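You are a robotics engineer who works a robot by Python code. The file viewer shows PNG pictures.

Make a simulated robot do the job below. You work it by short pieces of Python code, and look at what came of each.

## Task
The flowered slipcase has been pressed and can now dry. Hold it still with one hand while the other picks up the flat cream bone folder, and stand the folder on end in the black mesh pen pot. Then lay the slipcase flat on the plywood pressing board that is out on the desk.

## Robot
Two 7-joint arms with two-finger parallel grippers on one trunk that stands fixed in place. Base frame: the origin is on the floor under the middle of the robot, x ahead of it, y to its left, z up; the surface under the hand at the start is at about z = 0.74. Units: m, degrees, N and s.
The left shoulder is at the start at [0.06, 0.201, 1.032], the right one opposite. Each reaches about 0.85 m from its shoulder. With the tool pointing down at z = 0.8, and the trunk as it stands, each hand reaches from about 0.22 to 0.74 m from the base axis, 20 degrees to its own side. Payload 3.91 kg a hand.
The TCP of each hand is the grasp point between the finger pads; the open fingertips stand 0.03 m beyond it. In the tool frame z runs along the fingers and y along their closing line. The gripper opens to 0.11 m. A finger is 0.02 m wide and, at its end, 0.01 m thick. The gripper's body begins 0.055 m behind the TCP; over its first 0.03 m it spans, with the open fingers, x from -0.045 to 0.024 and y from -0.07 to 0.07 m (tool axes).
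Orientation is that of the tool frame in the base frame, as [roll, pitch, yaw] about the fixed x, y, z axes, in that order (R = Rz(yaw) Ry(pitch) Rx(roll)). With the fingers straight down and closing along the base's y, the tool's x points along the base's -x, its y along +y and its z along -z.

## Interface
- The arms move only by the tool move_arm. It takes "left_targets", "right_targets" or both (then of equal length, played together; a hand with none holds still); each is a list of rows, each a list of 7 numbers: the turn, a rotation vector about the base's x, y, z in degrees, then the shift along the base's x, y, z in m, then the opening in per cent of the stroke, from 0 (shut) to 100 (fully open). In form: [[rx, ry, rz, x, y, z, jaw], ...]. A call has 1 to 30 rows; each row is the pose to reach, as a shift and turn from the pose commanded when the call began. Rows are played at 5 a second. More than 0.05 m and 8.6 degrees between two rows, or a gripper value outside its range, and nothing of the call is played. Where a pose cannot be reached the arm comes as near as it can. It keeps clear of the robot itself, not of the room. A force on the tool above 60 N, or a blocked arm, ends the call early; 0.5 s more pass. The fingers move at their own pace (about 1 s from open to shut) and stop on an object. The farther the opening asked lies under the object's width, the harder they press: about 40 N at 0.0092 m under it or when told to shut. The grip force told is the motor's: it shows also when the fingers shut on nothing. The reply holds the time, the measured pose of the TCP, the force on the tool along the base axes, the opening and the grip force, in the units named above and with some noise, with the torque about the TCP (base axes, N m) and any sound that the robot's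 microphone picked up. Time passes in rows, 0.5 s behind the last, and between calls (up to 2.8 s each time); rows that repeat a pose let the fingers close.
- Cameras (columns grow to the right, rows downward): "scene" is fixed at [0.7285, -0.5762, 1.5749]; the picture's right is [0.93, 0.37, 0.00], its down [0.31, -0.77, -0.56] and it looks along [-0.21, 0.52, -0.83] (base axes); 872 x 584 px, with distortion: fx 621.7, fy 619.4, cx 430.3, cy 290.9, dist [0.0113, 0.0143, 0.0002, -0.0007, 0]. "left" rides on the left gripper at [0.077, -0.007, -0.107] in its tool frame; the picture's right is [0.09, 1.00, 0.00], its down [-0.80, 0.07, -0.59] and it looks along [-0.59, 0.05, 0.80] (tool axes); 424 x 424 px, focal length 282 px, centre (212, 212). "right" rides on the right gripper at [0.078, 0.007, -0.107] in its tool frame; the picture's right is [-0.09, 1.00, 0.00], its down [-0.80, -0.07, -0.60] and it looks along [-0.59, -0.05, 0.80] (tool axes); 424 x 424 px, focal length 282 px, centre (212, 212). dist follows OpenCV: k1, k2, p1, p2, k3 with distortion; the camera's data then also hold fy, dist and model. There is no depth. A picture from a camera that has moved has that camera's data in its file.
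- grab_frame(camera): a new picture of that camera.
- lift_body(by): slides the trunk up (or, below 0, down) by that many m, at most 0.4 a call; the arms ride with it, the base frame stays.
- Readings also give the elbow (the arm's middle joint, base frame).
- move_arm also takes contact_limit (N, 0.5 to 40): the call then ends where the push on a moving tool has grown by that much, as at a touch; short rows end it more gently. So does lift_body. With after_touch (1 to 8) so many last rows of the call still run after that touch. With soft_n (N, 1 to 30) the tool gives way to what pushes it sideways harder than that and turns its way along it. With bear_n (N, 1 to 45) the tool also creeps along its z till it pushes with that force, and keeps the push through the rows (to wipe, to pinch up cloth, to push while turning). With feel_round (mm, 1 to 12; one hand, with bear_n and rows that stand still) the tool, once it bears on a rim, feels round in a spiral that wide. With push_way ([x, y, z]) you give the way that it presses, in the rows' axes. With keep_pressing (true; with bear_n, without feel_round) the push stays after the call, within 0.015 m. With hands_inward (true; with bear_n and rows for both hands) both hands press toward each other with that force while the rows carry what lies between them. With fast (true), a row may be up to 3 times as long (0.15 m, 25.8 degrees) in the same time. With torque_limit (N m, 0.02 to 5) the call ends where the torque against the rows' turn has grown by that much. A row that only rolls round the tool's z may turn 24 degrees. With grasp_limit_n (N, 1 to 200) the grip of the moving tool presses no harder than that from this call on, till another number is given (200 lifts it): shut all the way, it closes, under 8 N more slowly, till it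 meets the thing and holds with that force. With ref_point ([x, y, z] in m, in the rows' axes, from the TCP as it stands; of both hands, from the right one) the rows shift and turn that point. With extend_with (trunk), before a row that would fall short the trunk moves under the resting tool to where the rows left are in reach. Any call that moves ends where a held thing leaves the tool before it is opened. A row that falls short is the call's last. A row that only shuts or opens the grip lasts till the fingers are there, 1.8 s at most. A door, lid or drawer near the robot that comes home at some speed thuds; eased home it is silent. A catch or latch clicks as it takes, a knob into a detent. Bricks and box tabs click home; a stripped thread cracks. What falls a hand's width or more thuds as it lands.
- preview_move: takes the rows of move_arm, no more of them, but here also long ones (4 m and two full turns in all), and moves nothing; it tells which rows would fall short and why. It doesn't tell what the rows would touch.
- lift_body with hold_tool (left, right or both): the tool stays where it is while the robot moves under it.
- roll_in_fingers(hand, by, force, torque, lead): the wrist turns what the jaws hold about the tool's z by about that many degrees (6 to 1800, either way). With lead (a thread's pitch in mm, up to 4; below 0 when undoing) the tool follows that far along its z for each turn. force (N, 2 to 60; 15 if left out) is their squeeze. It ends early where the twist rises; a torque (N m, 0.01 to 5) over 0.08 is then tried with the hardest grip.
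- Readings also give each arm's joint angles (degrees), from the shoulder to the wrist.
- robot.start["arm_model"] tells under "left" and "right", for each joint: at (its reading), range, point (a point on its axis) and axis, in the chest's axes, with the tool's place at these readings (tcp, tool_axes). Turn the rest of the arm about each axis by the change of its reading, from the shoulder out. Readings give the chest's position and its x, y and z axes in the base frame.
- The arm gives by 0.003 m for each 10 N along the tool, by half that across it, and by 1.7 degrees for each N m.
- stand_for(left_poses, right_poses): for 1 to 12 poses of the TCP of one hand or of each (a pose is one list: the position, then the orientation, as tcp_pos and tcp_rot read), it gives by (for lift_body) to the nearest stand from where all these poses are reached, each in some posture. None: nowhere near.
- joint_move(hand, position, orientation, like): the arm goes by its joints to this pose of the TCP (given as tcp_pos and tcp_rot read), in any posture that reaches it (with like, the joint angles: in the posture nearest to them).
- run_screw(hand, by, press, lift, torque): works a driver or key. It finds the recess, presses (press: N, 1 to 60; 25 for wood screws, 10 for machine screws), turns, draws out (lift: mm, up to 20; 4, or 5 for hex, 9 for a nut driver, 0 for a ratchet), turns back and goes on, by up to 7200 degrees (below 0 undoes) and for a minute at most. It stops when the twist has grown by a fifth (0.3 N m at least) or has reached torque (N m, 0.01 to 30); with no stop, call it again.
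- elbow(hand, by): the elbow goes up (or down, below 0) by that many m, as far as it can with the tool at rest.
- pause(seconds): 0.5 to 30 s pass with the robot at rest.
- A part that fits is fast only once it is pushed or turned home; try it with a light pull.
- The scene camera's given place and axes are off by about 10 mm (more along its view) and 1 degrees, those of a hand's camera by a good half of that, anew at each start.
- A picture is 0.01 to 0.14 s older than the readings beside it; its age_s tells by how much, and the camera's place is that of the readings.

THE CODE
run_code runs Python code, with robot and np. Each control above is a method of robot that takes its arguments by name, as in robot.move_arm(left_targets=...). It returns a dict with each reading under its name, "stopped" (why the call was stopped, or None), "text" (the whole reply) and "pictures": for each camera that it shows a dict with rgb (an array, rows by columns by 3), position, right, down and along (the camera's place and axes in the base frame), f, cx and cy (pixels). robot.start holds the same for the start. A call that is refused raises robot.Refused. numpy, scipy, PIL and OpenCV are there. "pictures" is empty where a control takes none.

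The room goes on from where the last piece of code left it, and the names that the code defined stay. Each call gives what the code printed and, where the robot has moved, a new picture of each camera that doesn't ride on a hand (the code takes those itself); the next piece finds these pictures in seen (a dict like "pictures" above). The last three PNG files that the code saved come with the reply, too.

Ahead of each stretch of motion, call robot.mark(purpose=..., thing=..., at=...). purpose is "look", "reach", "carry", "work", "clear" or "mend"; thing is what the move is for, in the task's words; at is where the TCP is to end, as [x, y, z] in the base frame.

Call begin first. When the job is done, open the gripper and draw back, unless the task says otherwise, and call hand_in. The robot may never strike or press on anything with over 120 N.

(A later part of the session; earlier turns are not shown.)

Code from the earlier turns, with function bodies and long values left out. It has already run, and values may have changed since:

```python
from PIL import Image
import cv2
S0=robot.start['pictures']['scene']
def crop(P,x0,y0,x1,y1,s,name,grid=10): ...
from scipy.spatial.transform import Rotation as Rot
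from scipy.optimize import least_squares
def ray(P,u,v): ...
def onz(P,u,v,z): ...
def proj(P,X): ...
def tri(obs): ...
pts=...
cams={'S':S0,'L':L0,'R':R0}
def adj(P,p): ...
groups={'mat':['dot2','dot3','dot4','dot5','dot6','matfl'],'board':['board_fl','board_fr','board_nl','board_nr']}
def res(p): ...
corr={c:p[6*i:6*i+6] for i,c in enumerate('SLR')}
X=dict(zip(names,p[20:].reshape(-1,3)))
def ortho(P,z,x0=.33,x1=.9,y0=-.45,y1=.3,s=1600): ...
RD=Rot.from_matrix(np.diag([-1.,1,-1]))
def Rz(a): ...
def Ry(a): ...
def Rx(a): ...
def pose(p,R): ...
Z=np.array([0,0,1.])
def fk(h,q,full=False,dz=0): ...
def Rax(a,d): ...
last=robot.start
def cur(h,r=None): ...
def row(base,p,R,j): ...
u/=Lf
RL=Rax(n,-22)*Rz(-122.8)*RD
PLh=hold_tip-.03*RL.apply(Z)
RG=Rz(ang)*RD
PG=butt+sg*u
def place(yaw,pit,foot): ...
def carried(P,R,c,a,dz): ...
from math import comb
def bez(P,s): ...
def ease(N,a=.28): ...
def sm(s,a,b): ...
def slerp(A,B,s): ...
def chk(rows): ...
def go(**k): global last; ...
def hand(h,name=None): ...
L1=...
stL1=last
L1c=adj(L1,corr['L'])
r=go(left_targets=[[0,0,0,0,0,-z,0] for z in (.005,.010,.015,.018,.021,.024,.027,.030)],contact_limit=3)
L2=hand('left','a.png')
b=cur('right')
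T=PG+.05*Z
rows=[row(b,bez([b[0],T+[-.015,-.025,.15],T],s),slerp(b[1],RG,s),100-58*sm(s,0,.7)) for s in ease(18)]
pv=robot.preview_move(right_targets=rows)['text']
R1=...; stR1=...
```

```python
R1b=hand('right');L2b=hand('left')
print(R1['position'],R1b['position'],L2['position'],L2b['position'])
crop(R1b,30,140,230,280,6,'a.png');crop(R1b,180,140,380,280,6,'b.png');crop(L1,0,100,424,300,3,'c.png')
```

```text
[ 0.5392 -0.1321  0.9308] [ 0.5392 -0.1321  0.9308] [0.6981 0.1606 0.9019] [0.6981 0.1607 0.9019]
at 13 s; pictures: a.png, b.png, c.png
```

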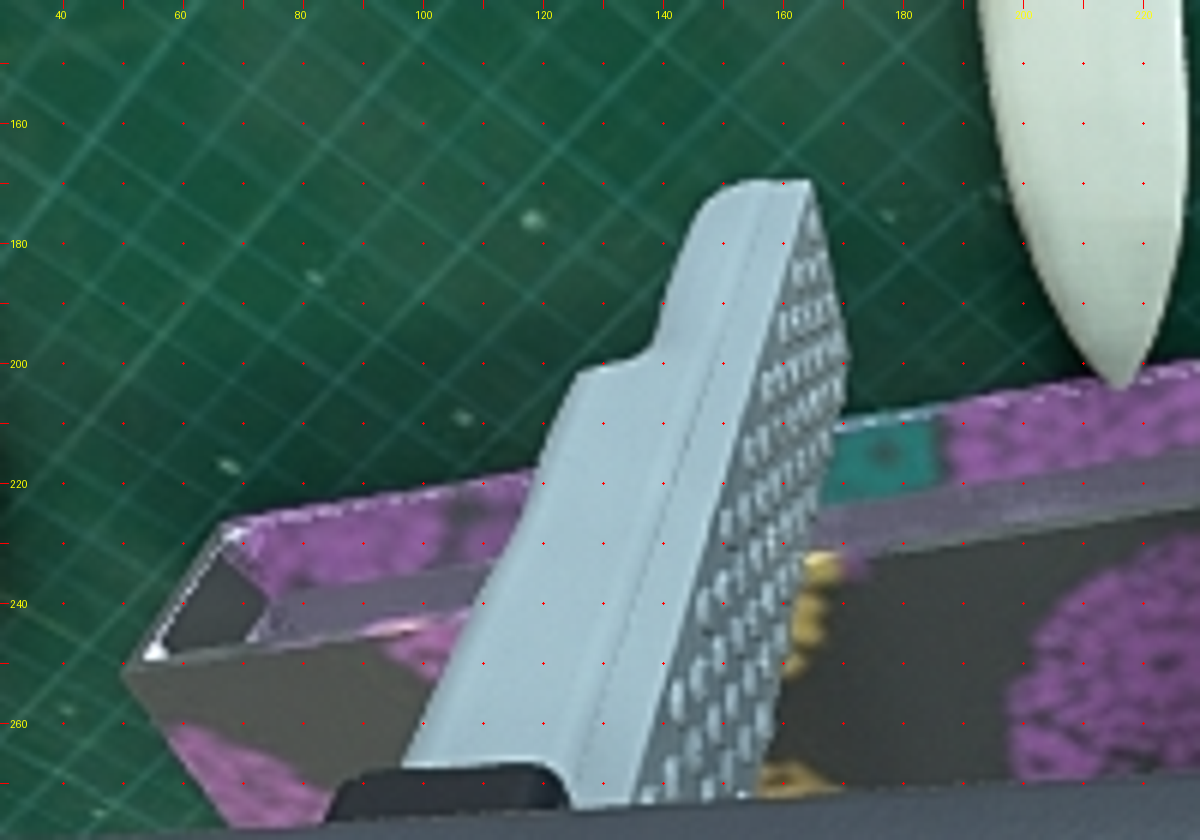

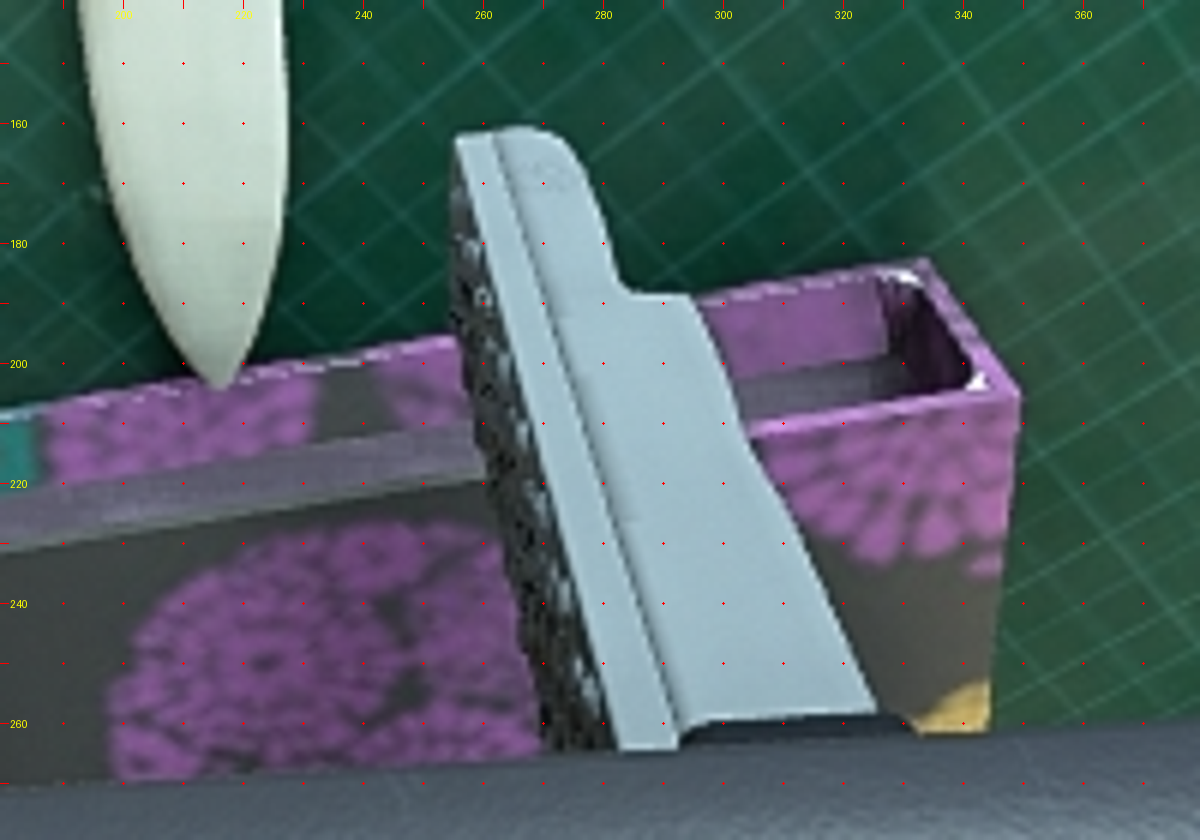

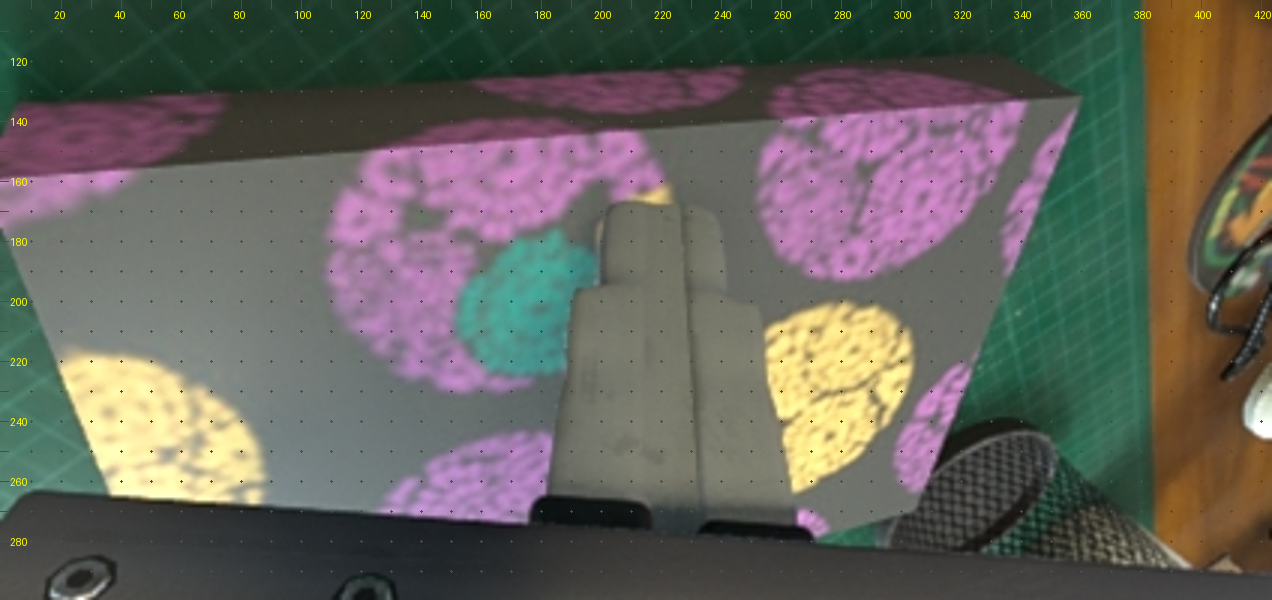

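```python
cams.update({'L1':L1,'L2':L2,'R1':R1b})
pts['A top']['R1']=(349.5,204.3);pts['A bot']['R1']=(333.5,182)
pts['D top']={'R1':(50,251),'L1':(304,269.5)}
pts['D bot']={'R1':(66.5,226.3),'S':(549.3,360.3)}
pts['C top'].update({'L1':(359.5,131.5),'L2':(382,141)})
pts['C bot']={'L1':(332,117.5),'L2':(349,124.5)}
pts['tip']['R1']=(216.3,203.7)
pts['teal']['L1']=(178,202)
pts['dot5']['R1']=(123,52);pts['dot1']={'S':(504,343),'R1':(65,127.5)}
groups['mat']=['dot1','dot2','dot3','dot4','dot5','dot6','matfl','A bot','C bot','D bot']
names=list(pts)
X0=np.array([tri([(cams[c],*uv) for c,uv in pts[k].items()])[0] for k in names])
def tl(h,st,v): p_,R_=cur(h,st);return p_+R_.apply(v)
fing=[('R1','right',stR1,(1,-.0467/2),(164.3,169.3)),('R1','right',stR1,(1,.0467/2),(255.3,162)),('R1','right',stR1,(-1,-.0467/2),(171,199)),
('R','right',robot.start,(1,.055),(315,157.3)),('R','right',robot.start,(-1,.055),(311.3,190)),('R','right',robot.start,(1,-.055),(107.5,174.5)),
('L','left',robot.start,(1,-.055),(112.5,157.5)),('L','left',robot.start,(1,.055),(325,176.3)),('L1','left',stL1,(1,0),(220,167))]
def res(p):
    C={c:adj(cams[c],p[6*'SLR'.index(c[0]):][:6]) for c in cams}
    X=dict(zip(names,p[23:].reshape(-1,3)))
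    r=[]
    for k in names:
        s=1.5 if k in('butt','tip','board_fr','matfl','strip1','strip2','teal') else 0.7
        for c,uv in pts[k].items(): r+=list((proj(C[c],X[k])-uv)/s)
    for c,h,st,(sx,y),uv in fing: r+=list((proj(C[c],tl(h,st,[sx*p[21],y,p[22]]))-uv)/.7)
    r+=[(p[21]-.01)/.001,(p[22]-.03)/.001]
    r+=list(p[0:3]/[.006,.006,.012])+list(p[3:6]/np.radians(.6))
    for i in (6,12): r+=list(p[i:i+3]/[.0035,.0035,.006])+list(p[i+3:i+6]/np.radians(.4))
    r+=[(X[k][2]-p[18])/.0003 for k in groups['mat']]+[(X[k][2]-p[19])/.0005 for k in groups['board']]
    r+=[(X[k][2]-p[20])/.0003 for k in ('A top','B top','C top','D top','teal','purple','smally')]
    r+=[(X[k][2]-p[18])/.002 for k in ('strip1','strip2')]
    r+=[(p[18]-.742)/.004,(p[20]-.774)/.001]
    r+=list((X['pottop'][:2]-X['potbot'][:2])/.001)
    return np.array(r)
sol=least_squares(res,np.r_[np.zeros(18),.742,.755,.774,.01,.03,X0.ravel()],x_scale=.01)
p=sol.x;print(sol.cost)
for i in range(3):print(p[6*i:6*i+3],np.degrees(p[6*i+3:6*i+6]))
print(p[18:23])
corr={c:p[6*i:6*i+6] for i,c in enumerate('SLR')}
C={c:adj(cams[c],corr[c[0]]) for c in cams}
X=dict(zip(names,p[23:].reshape(-1,3)))
for k in names: print(k,X[k],[np.round(proj(C[c],X[k])-uv,1) for c,uv in pts[k].items()])
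zm=p[18]
# folder outline
g=R1b['rgb'][...,0].astype(float)
mid=[]
for v in range(4,200,10):
    xs=np.where(g[v,170:235]>110)[0]+170
    a=onz(C['R1'],xs.min()-.5,v,zm+.004);b_=onz(C['R1'],xs.max()+.5,v,zm+.004)
    mid.append((a+b_)/2);print(v,mid[-1],round(abs(np.cross(u,b_-a)[2]),4),round((mid[-1]-X['butt'])@u,4))
mid=np.array(mid);d=np.linalg.svd(mid-mid.mean(0))[2][0];d*=np.sign(d[0]);print(np.degrees(np.arctan2(d[1],d[0])))
```

```text
702.2584120531701
[-0.0086  0.0156  0.024 ] [ 0.1519  0.4695 -0.8102]
[-0.0002 -0.0029  0.0036] [ 0.3268 -1.0012 -0.2607]
[ 0.0025  0.0004 -0.0005] [ 0.2612 -0.1851 -0.1279]
[0.7472 0.7567 0.7735 0.0096 0.0285]
A top [0.5447 0.0098 0.7737] [array([ 0.8, -1. ]), array([ 0.1, -1. ]), array([2.7, 0.5]), array([-1.4, -1.4])]
A bot [0.5445 0.0082 0.7471] [array([ 0.4, -1.1]), array([-1.3,  0. ]), array([1.3, 0.7]), array([-0.1, -0.4])]
B top [0.6235 0.1318 0.7735] [array([0.2, 0.3]), array([ 0.2, -0.3])]
C top [0.8122 0.0124 0.7734] [array([ 2.1, -0.6]), array([1.3, 1. ]), array([0.4, 0.4]), array([-0.9,  0.8])]
tip [ 0.6216 -0.039   0.7467] [array([ 0.4, -2. ]), array([ 0.7, -0.1]), array([0.6, 0.3]), array([-1.1, -1.2])]
butt [ 0.5189 -0.1708  0.744 ] [array([-0.2, -0.2]), array([0.1, 0. ]), array([-0.3,  0.2])]
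teal [0.6775 0.0524 0.7735] [array([ 1.5, -0.3]), array([1.1, 0.6]), array([-0.1,  1.2])]
purple [ 0.6305 -0.0016  0.7735] [array([-0.1, -0.6]), array([ 0.1, -0.2]), array([-0.6,  0.4])]
smally [0.702  0.052  0.7735] [array([ 0.1, -0.1]), array([ 0.2, -0.4]), array([-0.3,  0.3])]
board_fl [ 0.6358 -0.2061  0.7565] [array([ 0.9, -1.1]), array([-0.6, -0.5]), array([-0.9,  0.1])]
board_fr [ 0.6346 -0.3952  0.7567] [array([ 0.7, -0.1]), array([-0.7, -1.1])]
board_nl [ 0.3767 -0.2073  0.7568] [array([0.5, 0.3]), array([-0.1, -0.5])]
board_nr [ 0.3777 -0.3968  0.7568] [array([0.9, 0.2]), array([-0.5, -0.7])]
dot2 [ 0.6677 -0.2009  0.7472] [array([ 0. , -0.9]), array([-1.1,  0.4])]
dot3 [ 0.6704 -0.2673  0.7472] [array([ 0.2, -0.9]), array([-1.3,  0.2])]
dot4 [0.5589 0.152  0.7472] [array([-0.1, -0.7]), array([-0.4,  0.2])]
dot5 [ 0.5886 -0.1521  0.7468] [array([ 1.7, -3.8]), array([2.1, 0.7]), array([-1.2, -1.2])]
pottop [ 0.7589 -0.1759  0.8346] [array([ 0.8, -0.9]), array([-1.3, -0.8])]
potbot [ 0.7592 -0.1757  0.7467] [array([ 0.3, -0.9]), array([-1.6, -0.5])]
dot6 [ 0.6879 -0.3269  0.7472] [array([ 0.3, -0.8]), array([-1.4,  0.2])]
matfl [0.8554 0.207  0.7472] [array([-0.8, -1.2]), array([-1. ,  1.8])]
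strip1 [ 0.4366 -0.4505  0.7466] [array([ 0.3, -0.8]), array([-1.3,  0.3])]
strip2 [ 0.4296 -0.471   0.747 ] [array([ 1.2, -0.6]), array([-1.8, -0.5])]
D top [ 0.7326 -0.1072  0.7735] [array([-0.1,  0.1]), array([-0.2, -0. ])]
D bot [ 0.7284 -0.109   0.747 ] [array([-1.3, -0.9]), array([ 0.8, -3.4])]
C bot [0.8098 0.0168 0.7472] [array([-0.1, -0.5]), array([0.1, 0.4])]
dot1 [ 0.6537 -0.1474  0.7482] [array([-10.9,  17.4]), array([4.2, 6.2])]
4 [ 0.5427 -0.138   0.7512] 0.022 0.0406
14 [ 0.5454 -0.1347  0.7512] 0.0224 0.0448
24 [ 0.5479 -0.1311  0.7512] 0.0223 0.0492
34 [ 0.5507 -0.1275  0.7512] 0.0227 0.0537
44 [ 0.5538 -0.124   0.7512] 0.0225 0.0584
54 [ 0.5567 -0.1201  0.7512] 0.0224 0.0633
64 [ 0.56   -0.1163  0.7512] 0.0222 0.0683
74 [ 0.5631 -0.112   0.7512] 0.0221 0.0736
84 [ 0.5665 -0.1078  0.7512] 0.0225 0.079
94 [ 0.57   -0.1033  0.7512] 0.0229 0.0846
104 [ 0.5736 -0.0987  0.7512] 0.0222 0.0905
114 [ 0.5774 -0.094   0.7512] 0.0226 0.0966
124 [ 0.5812 -0.0887  0.7512] 0.0225 0.103
134 [ 0.5856 -0.0838  0.7512] 0.0223 0.1097
144 [ 0.5896 -0.0781  0.7512] 0.0221 0.1166
154 [ 0.5942 -0.0724  0.7512] 0.0226 0.1239
164 [ 0.5989 -0.0665  0.7512] 0.0217 0.1315
174 [ 0.6041 -0.0605  0.7512] 0.0201 0.1394
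184 [ 0.609  -0.0538  0.7512] 0.0169 0.1477
194 [ 0.6144 -0.047   0.7512] 0.0113 0.1564
51.754741627584686
at 13 s; pictures: none, as the robot has not moved
```

```python
pts['dot1']['R1']=(118.2,175.8)
sol=least_squares(res,np.r_[np.zeros(18),.742,.755,.774,.01,.03,X0.ravel()],x_scale=.01,loss='soft_l1',f_scale=2)
p=sol.x;print(sol.cost)
for i in range(3):print(p[6*i:6*i+3],np.degrees(p[6*i+3:6*i+6]))
print(p[18:23])
corr={c:p[6*i:6*i+6] for i,c in enumerate('SLR')}
C={c:adj(cams[c],corr[c[0]]) for c in cams}
X=dict(zip(names,p[23:].reshape(-1,3)))
for k in names: print(k,X[k],[np.round(proj(C[c],X[k])-uv,1) for c,uv in pts[k].items()])
zm=p[18]
mid=[]
for v in range(4,200,10):
    xs=np.where(g[v,170:235]>110)[0]+170
    a=onz(C['R1'],xs.min()-.5,v,zm+.004);b_=onz(C['R1'],xs.max()+.5,v,zm+.004)
    mid.append((a+b_)/2);print(v,mid[-1],round(abs(np.cross(u,b_-a)[2]),4),round((mid[-1]-X['butt'])@u,4))
mid=np.array(mid);d=np.linalg.svd(mid-mid.mean(0))[2][0];d*=np.sign(d[0]);print(np.degrees(np.arctan2(d[1],d[0])))
```

```text
66.82310305742884
[0.0009 0.0024 0.0207] [-0.4639  0.0257 -0.8399]
[-0.0014 -0.0039  0.0033] [ 0.1433 -0.5255 -0.193 ]
[ 0.0018  0.0006 -0.0036] [ 0.3108 -0.0832  0.2299]
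[0.7438 0.7556 0.7742 0.01   0.0288]
A top [0.5444 0.0118 0.7743] [array([-0.2, -0.5]), array([-0.2, -1.3]), array([ 1.9, -0. ]), array([-1.1,  0. ])]
A bot [0.5444 0.012  0.7438] [array([-0.1, -0.1]), array([-0. , -0.8]), array([ 0.2, -0.4]), array([-0.6,  0.3])]
B top [0.6238 0.1344 0.7743] [array([-0.1,  0.3]), array([0.2, 0. ])]
C top [0.8125 0.0138 0.7743] [array([0.8, 0.5]), array([0.2, 1.3]), array([ 0.1, -0.2]), array([-1. ,  0.2])]
tip [ 0.6228 -0.037   0.7451] [array([-0.2, -0.4]), array([ 0.3, -0.1]), array([-0.4, -0.1]), array([-0.2,  0.1])]
butt [ 0.5195 -0.1673  0.7435] [array([-0.4,  0.1]), array([ 0.2, -0.2]), array([0.2, 0.6])]
teal [0.6782 0.0539 0.7742] [array([0.9, 0.6]), array([0.3, 1. ]), array([-0.5,  0.5])]
purple [0.6312 0.0016 0.7742] [array([-0.5, -0.3]), array([0.3, 0.3]), array([-0.5,  0.2])]
smally [0.7031 0.0552 0.7743] [array([-0.1,  0.2]), array([0.4, 0.2]), array([-0.3, -0.2])]
board_fl [ 0.637  -0.2024  0.7555] [array([ 0.3, -0.5]), array([-0.5, -0.2]), array([-0.1,  0.3])]
board_fr [ 0.6362 -0.3922  0.7556] [array([-0.1,  0.4]), array([ 0.6, -0.2])]
board_nl [ 0.3757 -0.2038  0.7557] [array([0.2, 0.5]), array([ 0.2, -0.3])]
board_nr [ 0.3761 -0.3945  0.7557] [array([0.3, 0.3]), array([ 0.1, -0.3])]
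dot2 [ 0.6698 -0.1961  0.7438] [array([-0.1, -0. ]), array([-0. ,  0.2])]
dot3 [ 0.6725 -0.263   0.7438] [array([-0.1, -0.1]), array([-0.1,  0.1])]
dot4 [0.5596 0.1558 0.7438] [array([0.1, 0.2]), array([ 0.1, -0.1])]
dot5 [ 0.5886 -0.1532  0.7437] [array([-0.5, -0.2]), array([-0.2,  0.2]), array([-0.1,  0.2])]
pottop [ 0.7611 -0.1722  0.8364] [array([0.2, 0.1]), array([ 0.1, -0.1])]
potbot [ 0.7614 -0.1721  0.7471] [array([-0.1, -0.3]), array([-0.6, -0.1])]
dot6 [ 0.6903 -0.3229  0.7438] [array([-0.2, -0. ]), array([0.1, 0.3])]
matfl [0.8574 0.2125 0.7438] [array([-0.4, -0.7]), array([-0.6,  0.9])]
strip1 [ 0.4353 -0.4486  0.7433] [array([-0.2, -0.5]), array([-0.4,  0.5])]
strip2 [ 0.4282 -0.4693  0.7437] [array([ 0.6, -0.3]), array([-0.9, -0.3])]
D top [ 0.7334 -0.1089  0.7741] [array([-0.2,  0.6]), array([-0.3,  0.4])]
D bot [ 0.7317 -0.1091  0.7439] [array([ 0.4, -0.3]), array([0.4, 0.5])]
C bot [0.8135 0.0134 0.7438] [array([ 0. , -0.4]), array([-0. ,  0.4])]
dot1 [ 0.6596 -0.1069  0.7437] [array([-0.5, -0.1]), array([-0.2,  0.2])]
4 [ 0.5414 -0.1395  0.7478] 0.0228 0.0354
14 [ 0.5441 -0.1361  0.7478] 0.0232 0.0398
24 [ 0.5468 -0.1323  0.7478] 0.023 0.0443
34 [ 0.5497 -0.1287  0.7478] 0.0234 0.049
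44 [ 0.5529 -0.1251  0.7478] 0.0233 0.0538
54 [ 0.5559 -0.121   0.7478] 0.0231 0.0589
64 [ 0.5594 -0.1171  0.7478] 0.023 0.0641
74 [ 0.5625 -0.1127  0.7478] 0.0228 0.0695
84 [ 0.566  -0.1083  0.7478] 0.0232 0.0751
94 [ 0.5697 -0.1038  0.7478] 0.0237 0.081
104 [ 0.5735 -0.099   0.7478] 0.0229 0.087
114 [ 0.5775 -0.0941  0.7478] 0.0234 0.0934
124 [ 0.5813 -0.0887  0.7478] 0.0232 0.1
134 [ 0.5859 -0.0836  0.7478] 0.023 0.1068
144 [ 0.5901 -0.0778  0.7478] 0.0228 0.114
154 [ 0.5948 -0.0719  0.7478] 0.0233 0.1215
164 [ 0.5997 -0.0658  0.7478] 0.0224 0.1293
174 [ 0.6051 -0.0597  0.7478] 0.0207 0.1375
184 [ 0.6102 -0.0527  0.7478] 0.0174 0.1461
194 [ 0.6158 -0.0457  0.7478] 0.0116 0.1551
51.525437818287195
at 13 s; pictures: none, as the robot has not moved
```

```python
PG=np.array([.5928,-.0745,.7735])
b=(T,RG)
T2=PG+.008*Z
rows=[row(b,T+(T2-T)*s,RG,42) for s in ease(5)]
go(right_targets=rows)
r=go(right_targets=[[0,0,0,0,0,-z,42] for z in (.003,.005,.0065,.008,.0095,.011,.0125,.014)],contact_limit=3)
R2=hand('right','a.png')
```

```text
t: 14.0
left_tcp_pos: [0.6936, 0.0725, 0.8043]
left_tcp_rot: [157.9, -0.3, 57.3]
left_wrist_force: [0.0, 1.3, 4.5]
left_still pressing with: 5
left_ft_torque: [0.0, 0.03, 0.0]
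left_width: 0.0
left_grasp_force: 30.3
left_joint angles: [2.0, 71.1, 20.4, 56.2, -43.0, 42.1, -94.7]
left_elbow: [0.3754, 0.249, 1.1347]
right_tcp_pos: [0.5929, -0.074, 0.782]
right_tcp_rot: [179.8, -0.3, -128.7]
right_wrist_force: [0.0, -0.1, 0.6]
right_ft_torque: [0.03, -0.01, -0.04]
right_width: 0.0467
right_grasp_force: 0.1
right_joint angles: [3.6, 71.3, 29.0, 65.3, -55.0, 63.8, -10.5]
right_elbow: [0.3786, -0.2548, 1.1289]
right joints allow a turn about the tool's z of: [230.0, -160.0]
trunk travel left (down, up): [-0.476, 0.114]
chest position: [0.0028, 0.0, 1.0324]
chest axes: [[1.0, 0.0, -0.0027], [0.0, 1.0, 0.0], [0.0027, 0.0, 1.0]]
t: 16.1
left_tcp_pos: [0.6936, 0.0725, 0.8043]
left_tcp_rot: [157.9, -0.3, 57.3]
left_wrist_force: [-0.8, 1.7, 4.8]
left_still pressing with: 5
left_ft_torque: [-0.05, 0.01, -0.03]
left_width: 0.0
left_grasp_force: 31.1
left_joint angles: [2.0, 71.1, 20.4, 56.2, -43.0, 42.1, -94.8]
left_elbow: [0.3754, 0.249, 1.1347]
right_tcp_pos: [0.592, -0.0744, 0.7742]
right_tcp_rot: [179.9, -0.3, -128.7]
right_wrist_force: [-0.1, -0.7, -0.4]
right_ft_torque: [0.05, -0.02, -0.02]
right_width: 0.0467
right_grasp_force: 0.1
right_joint angles: [3.6, 72.2, 28.4, 65.0, -55.2, 62.9, -10.5]
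right_elbow: [0.382, -0.2574, 1.1209]
right joints allow a turn about the tool's z of: [230.0, -160.0]
trunk travel left (down, up): [-0.477, 0.113]
chest position: [0.0028, 0.0, 1.0323]
chest axes: [[1.0, 0.0, -0.0027], [0.0, 1.0, 0.0], [0.0027, 0.0, 1.0]]
stopped in row 8 (right hand): the force on the tool changed by as much as was asked; the commanded pose now lies on the row's line, as far along as the tool got
at 16 s; pictures: scene, a.png
```

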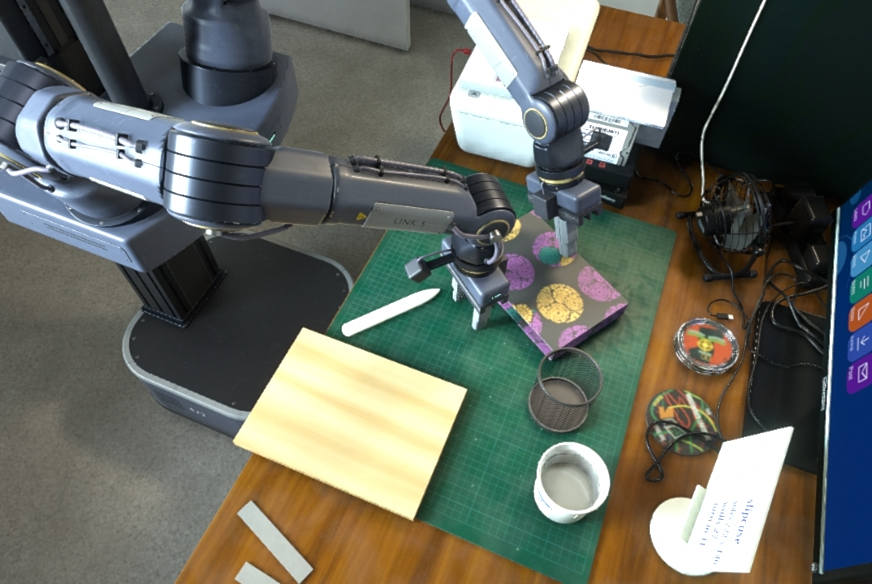

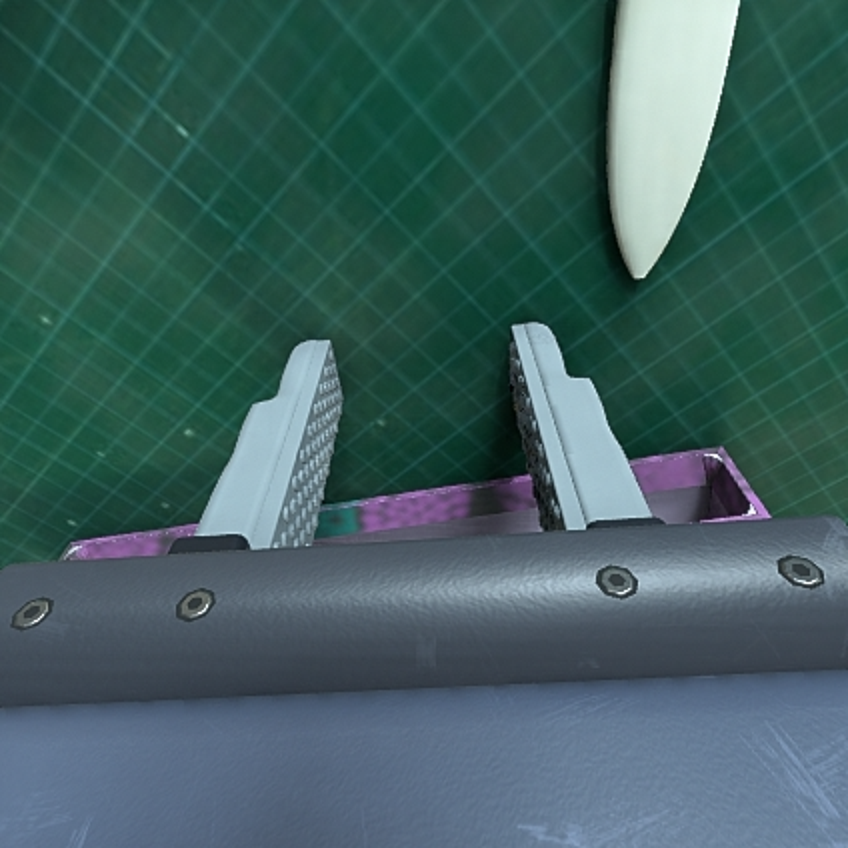

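```python
stR2=last
S3=robot.grab_frame(camera='scene')['pictures']['scene'];R2=hand('right')
S3c=adj(S3,corr['S']);R2c=adj(R2,corr['R'])
a=ortho(S3c,zm+.003,.40,.62,-.23,0,3000);b_=ortho(R2c,zm+.003,.40,.62,-.23,0,3000)
Image.fromarray(np.hstack([a,b_])).save('a.png')
Image.fromarray(np.clip(np.abs(S3['rgb'].astype(int)-S0['rgb'])*3,0,255).astype(np.uint8)).save('b.png')
def folder_from_scene(Sc,seed):
    im=Sc['rgb'];m=((im[...,0]>170)&(im[...,2]>170)).astype(np.uint8)
    nl,lab=cv2.connectedComponents(m,connectivity=4);ys,xs=np.where(lab==lab[seed[1],seed[0]])
    Q=np.array([onz(Sc,x,y,zm+.003) for x,y in zip(xs,ys)])
    c=Q.mean(0);d=np.linalg.svd(Q-c,full_matrices=False)[2][0];d*=np.sign(d[0]);s=(Q-c)@d
    return c+d*s.min(),c+d*s.max(),np.degrees(np.arctan2(d[1],d[0])),len(Q)
print(folder_from_scene(S3c,(390,311)),folder_from_scene(C['S'],(450,320)))
print(onz(R2c,319.5,139,zm+.002))
```

```text
(array([ 0.4305, -0.1842,  0.7468]), array([ 0.5346, -0.0561,  0.7468]), np.float64(50.90372631540407), 1259) (array([ 0.519 , -0.1684,  0.7468]), array([ 0.6277, -0.0323,  0.7468]), np.float64(51.38512961078828), 1360)
[ 0.5339 -0.0543  0.7458]
at 16 s; pictures: a.png, b.png
```

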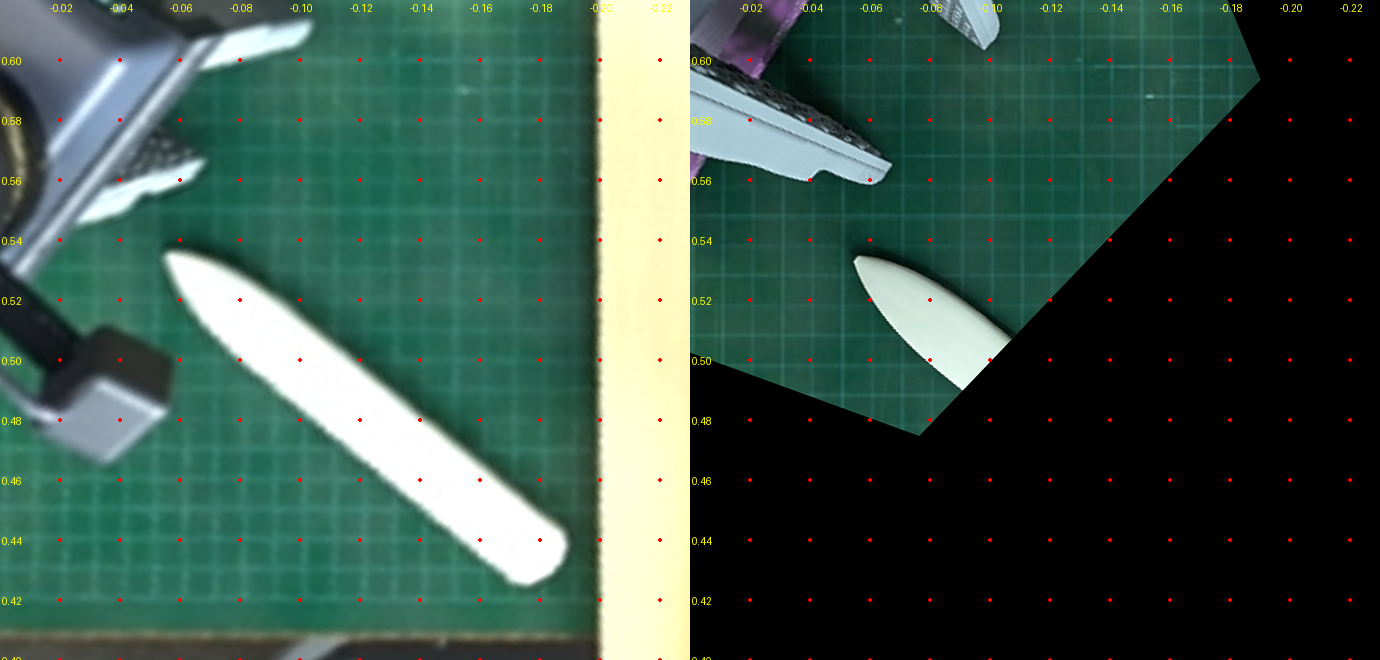

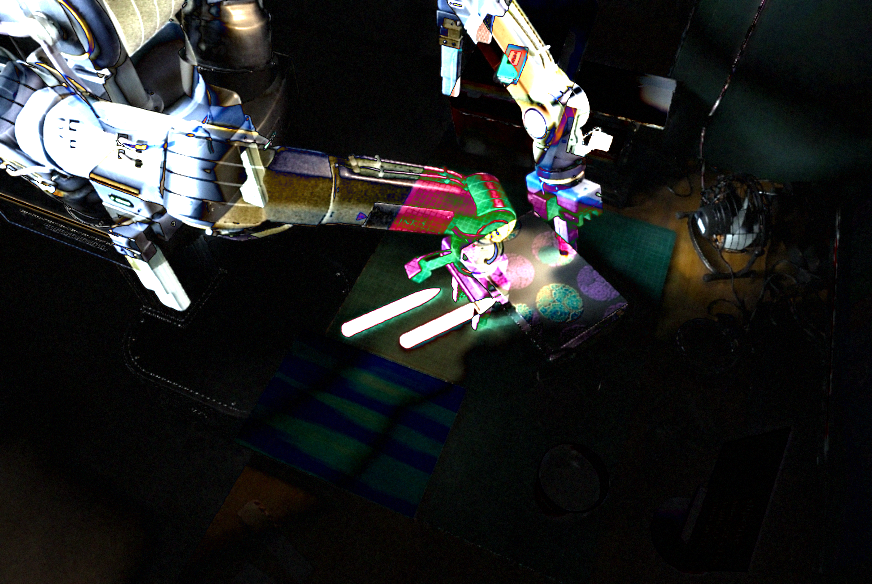

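```python
PG=np.array([.5040,-.0918,.7742])
b=(cur('right')[0],RG);T2=PG+.007*Z
rows=[row(b,bez([b[0],b[0]+.04*Z,T2+.035*Z,T2],s),RG,42) for s in ease(10)]
chk(rows)
robot.mark(purpose='reach',thing='bone folder',at=[float(v) for v in PG])
go(right_targets=rows)
R3=hand('right','a.png');R3c=adj(R3,corr['R'])
def outline(Rc,z,vs):
    g=Rc['rgb'][...,0].astype(float);p_,R_=cur('right')
    for v in vs:
        xs=np.where(g[v,150:250]>110)[0]+150
        if len(xs):
            a=onz(Rc,xs.min()-.5,v,z);b_=onz(Rc,xs.max()+.5,v,z)
            print(v,R_.inv().apply((a+b_)/2-p_),round(np.linalg.norm(a-b_),4))
outline(R3c,zm+.003,range(5,160,30))
```

```text
rows 10 max step 0.0173 0.0
t: 18.4
left_tcp_pos: [0.6936, 0.0725, 0.8042]
left_tcp_rot: [157.8, -0.2, 57.3]
left_wrist_force: [-0.4, -0.2, 5.4]
left_still pressing with: 5
left_ft_torque: [-0.03, 0.03, -0.03]
left_width: 0.0
left_grasp_force: 31.1
left_joint angles: [2.1, 71.2, 20.5, 56.2, -42.9, 42.0, -94.9]
left_elbow: [0.3811, 0.2509, 1.1293]
right_tcp_pos: [0.5037, -0.0933, 0.7793]
right_tcp_rot: [179.8, -0.3, -128.7]
right_wrist_force: [-0.1, -0.4, -0.4]
right_ft_torque: [-0.04, -0.01, 0.01]
right_width: 0.0467
right_grasp_force: 0.1
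right_joint angles: [7.0, 61.1, 26.4, 90.4, -58.7, 52.8, 1.6]
right_elbow: [0.3543, -0.2941, 1.1739]
right joints allow a turn about the tool's z of: [250.0, -180.0]
trunk travel left (down, up): [-0.477, 0.113]
chest position: [0.0026, -0.0002, 1.0326]
chest axes: [[1.0, 0.0, -0.0025], [0.0, 1.0, 0.0002], [0.0025, -0.0002, 1.0]]
5 [0.0823 0.0001 0.033 ] 0.0229
35 [ 0.0721 -0.      0.0329] 0.0233
65 [0.0606 0.0001 0.0328] 0.0232
95 [ 0.0479 -0.0002  0.0328] 0.0232
125 [ 0.0335 -0.0001  0.0327] 0.0231
155 [ 0.0173 -0.0005  0.0326] 0.0231
at 18 s; pictures: scene, a.png
```

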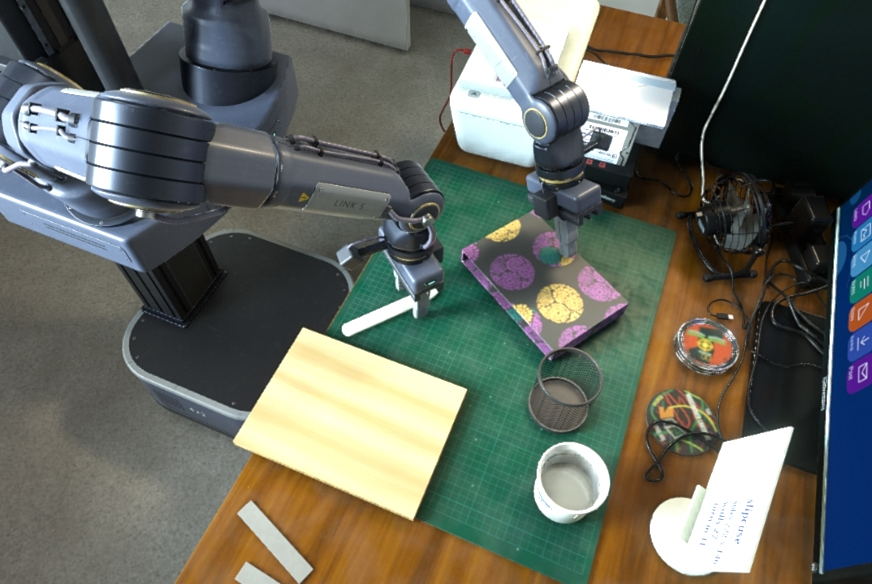

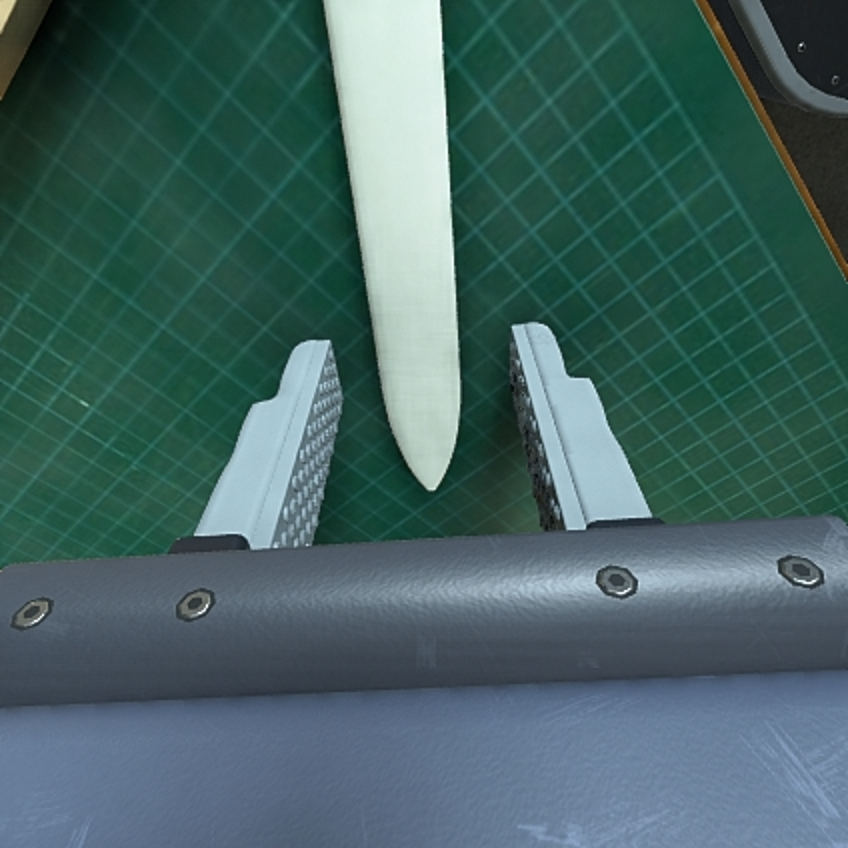

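```python
def go(**k):
    global last
    last=robot.move_arm(**k)
    print('\n'.join(l for l in last['text'].split('\n') if not any(w in l for w in ('chest','trunk travel','joints allow'))));return last
r=go(right_targets=[[0,0,0,0,0,-z,42] for z in (.002,.004,.005,.006,.007,.008)],contact_limit=2.5)
r=go(right_targets=[[0,0,0,0,0,0,0]],grasp_limit_n=20)
R4=hand('right','a.png')
```

```text
t: 19.8
left_tcp_pos: [0.6936, 0.0725, 0.8042]
left_tcp_rot: [157.8, -0.2, 57.3]
left_wrist_force: [-0.4, 0.2, 5.1]
left_still pressing with: 5
left_ft_torque: [-0.04, 0.02, 0.01]
left_width: 0.0
left_grasp_force: 31.4
left_joint angles: [2.1, 71.2, 20.5, 56.1, -42.9, 42.0, -94.9]
left_elbow: [0.3811, 0.2509, 1.1293]
right_tcp_pos: [0.5036, -0.092, 0.7736]
right_tcp_rot: [179.9, -0.2, -128.7]
right_wrist_force: [0.9, 0.2, 1.7]
right_ft_torque: [-0.02, -0.03, -0.05]
right_width: 0.0471
right_grasp_force: 0.1
right_joint angles: [6.8, 61.7, 25.9, 90.5, -59.1, 52.1, 2.1]
right_elbow: [0.3539, -0.2902, 1.1719]
t: 21.4
left_tcp_pos: [0.6936, 0.0725, 0.8042]
left_tcp_rot: [157.6, -0.1, 57.3]
left_wrist_force: [0.5, -0.5, 5.3]
left_mean force: [-0.35, -0.51, 5.12]
left_still pressing with: 5
left_ft_torque: [0.01, 0.04, 0.0]
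left_width: 0.0
left_grasp_force: 31.0
left_joint angles: [2.2, 71.3, 20.5, 56.1, -42.9, 42.0, -94.9]
left_elbow: [0.3811, 0.2509, 1.1293]
right_tcp_pos: [0.5037, -0.092, 0.7735]
right_tcp_rot: [179.9, -0.3, -128.7]
right_wrist_force: [-2.1, -0.4, 4.7]
right_mean force: [-0.38, -0.2, 2.74]
right_ft_torque: [0.0, -0.02, -0.05]
right_width: 0.022
right_grasp_force: 17.8
right_joint angles: [6.8, 61.7, 25.8, 90.4, -59.1, 52.1, 2.1]
right_elbow: [0.3568, -0.2912, 1.1731]
at 21 s; pictures: scene, a.png
```

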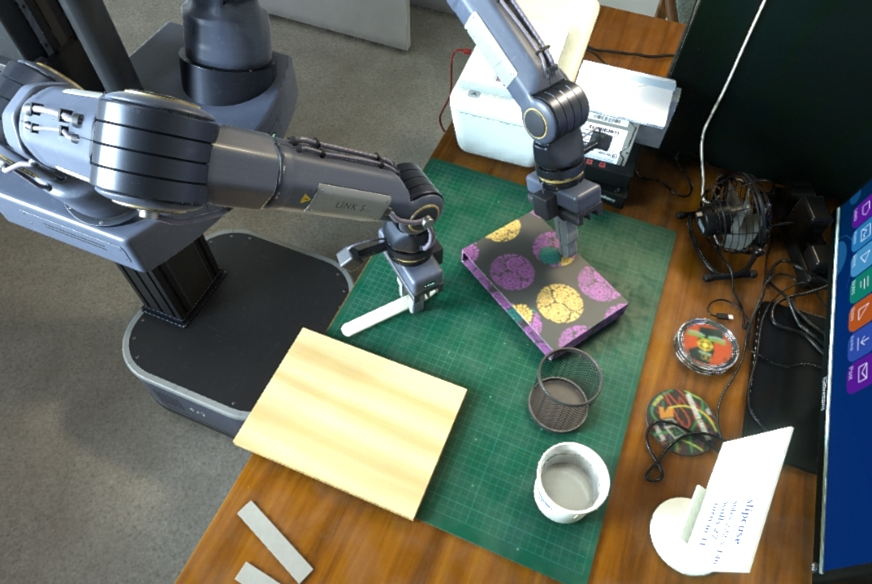

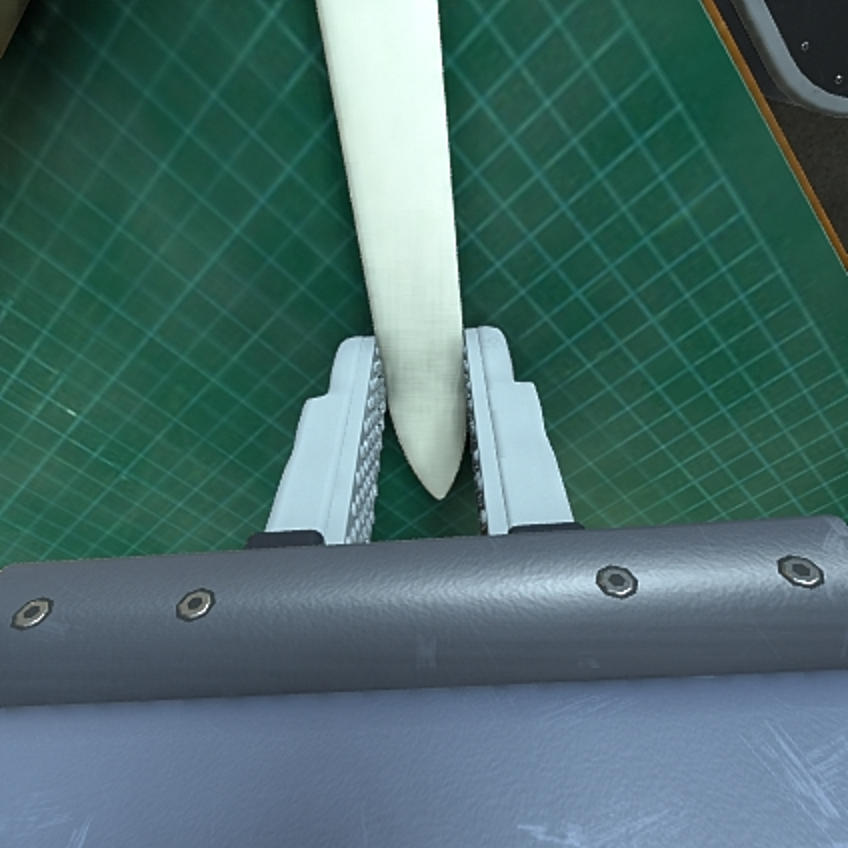

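```python
b=(np.array([.5040,-.0918,.7732]),RG)
footT=np.array([.118,0,.027])
pot=np.array([.7612,-.172,.747])
RP=Rz(25)*Ry(-76)*RD
PP=pot-RP.apply(footT)
Tab=PP+.118*Z
ctrl=[b[0],b[0]+.13*Z,np.array([.58,-.15,1.03]),Tab+[-.03,-.005,.03],Tab]
ss=ease(24);poses=[(bez(ctrl,s),slerp(RG,RP,sm(s,.06,.97))) for s in ss]
for P_,R_ in poses[::2]: print(P_,P_+R_.apply(footT))
rows=[row(b,P_,R_,0) for P_,R_ in poses]
pv=robot.preview_move(right_targets=rows+[row(b,PP+.06*Z,RP,0),row(b,PP,RP,0)])['text'];print(pv)
ok=chk(rows)
fe=np.array([P_+R_.apply(footT) for P_,R_ in poses])
ok=ok and all(f[2]>.86 for f in fe if np.linalg.norm(f[:2]-pot[:2])<.075) and all(f[2]>.775 for f in fe if f[1]<-.187)
print(ok)
if ok and 'every row' in pv:
    robot.mark(purpose='carry',thing='bone folder',at=[float(v) for v in PP])
    go(right_targets=rows)
    R5=hand('right','a.png')
```

```text
[ 0.504  -0.0918  0.7776] [ 0.4307 -0.1843  0.7506]
[ 0.5051 -0.0926  0.7989] [ 0.4318 -0.1851  0.7719]
[ 0.5109 -0.0965  0.8361] [ 0.4375 -0.1882  0.807 ]
[ 0.527  -0.1058  0.8845] [ 0.4537 -0.1932  0.8441]
[ 0.5532 -0.1187  0.9283] [ 0.4825 -0.1969  0.8688]
[ 0.587  -0.1327  0.9627] [ 0.5239 -0.1969  0.8817]
[ 0.6261 -0.1462  0.9866] [ 0.5761 -0.1928  0.8867]
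[ 0.6673 -0.1577  0.9999] [ 0.634  -0.1863  0.8871]
[ 0.7068 -0.1661  1.0032] [ 0.6898 -0.1796  0.8841]
[ 0.7387 -0.1707  0.9985] [ 0.7329 -0.1746  0.8776]
[ 0.7556 -0.1715  0.9917] [ 0.7533 -0.1727  0.8707]
[ 0.7623 -0.1712  0.987 ] [ 0.7601 -0.1722  0.866 ]
every row is in reach
rows 24 max step 0.0272 7.17
True
t: 27.3
left_tcp_pos: [0.6937, 0.0725, 0.8042]
left_tcp_rot: [157.8, -0.3, 57.3]
left_wrist_force: [-1.3, 0.3, 5.2]
left_still pressing with: 5
left_ft_torque: [0.02, 0.0, -0.01]
left_width: 0.0
left_grasp_force: 31.0
left_joint angles: [2.1, 71.2, 20.4, 56.2, -42.9, 42.0, -94.8]
left_elbow: [0.3814, 0.2506, 1.1326]
right_tcp_pos: [0.7621, -0.1724, 0.9818]
right_tcp_rot: [178.6, 76.0, -156.3]
right_wrist_force: [0.0, -0.2, -0.9]
right_ft_torque: [0.04, -0.02, -0.01]
right_width: 0.0219
right_grasp_force: 17.7
right_joint angles: [25.7, 58.4, 36.7, 73.3, -56.1, -9.1, -0.8]
right_elbow: [0.3196, -0.3779, 1.1577]
at 27 s; pictures: scene, a.png
```

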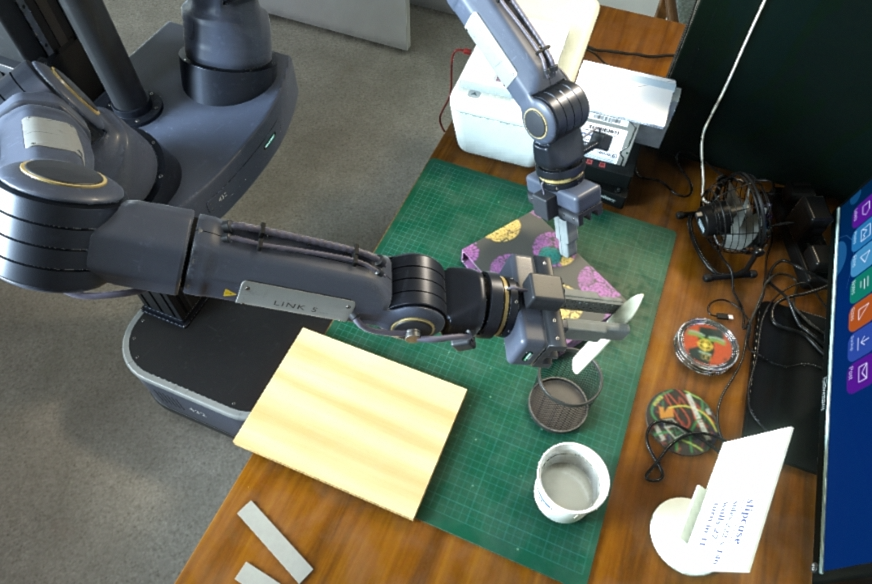

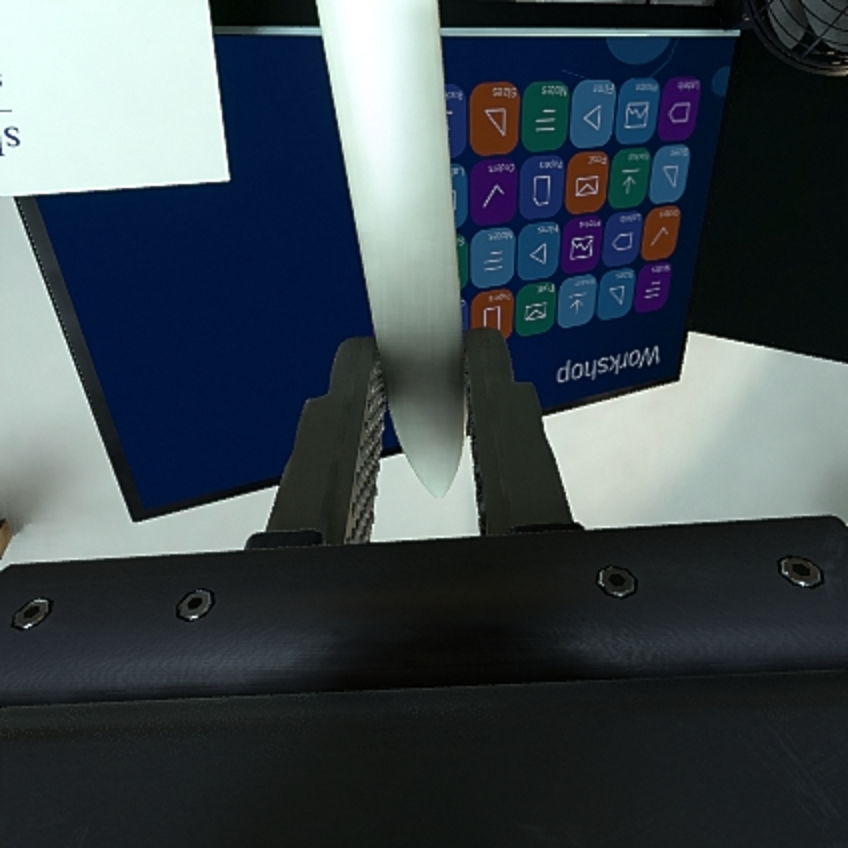

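```python
S4=seen['scene'];S4c=adj(S4,corr['S'])
P_,R_=cur('right');f=P_+R_.apply(footT);print(f,proj(S4c,f),proj(S4c,P_+R_.apply([-.05,0,.027])),proj(S4c,[pot[0],pot[1],f[2]]))
crop(S4,510,280,660,445,6,'a.png')
```

```text
[ 0.7597 -0.1727  0.8608] [572.5527 367.4289] [643.4951 295.4378] [573.8998 367.3634]
at 27 s; pictures: a.png
```

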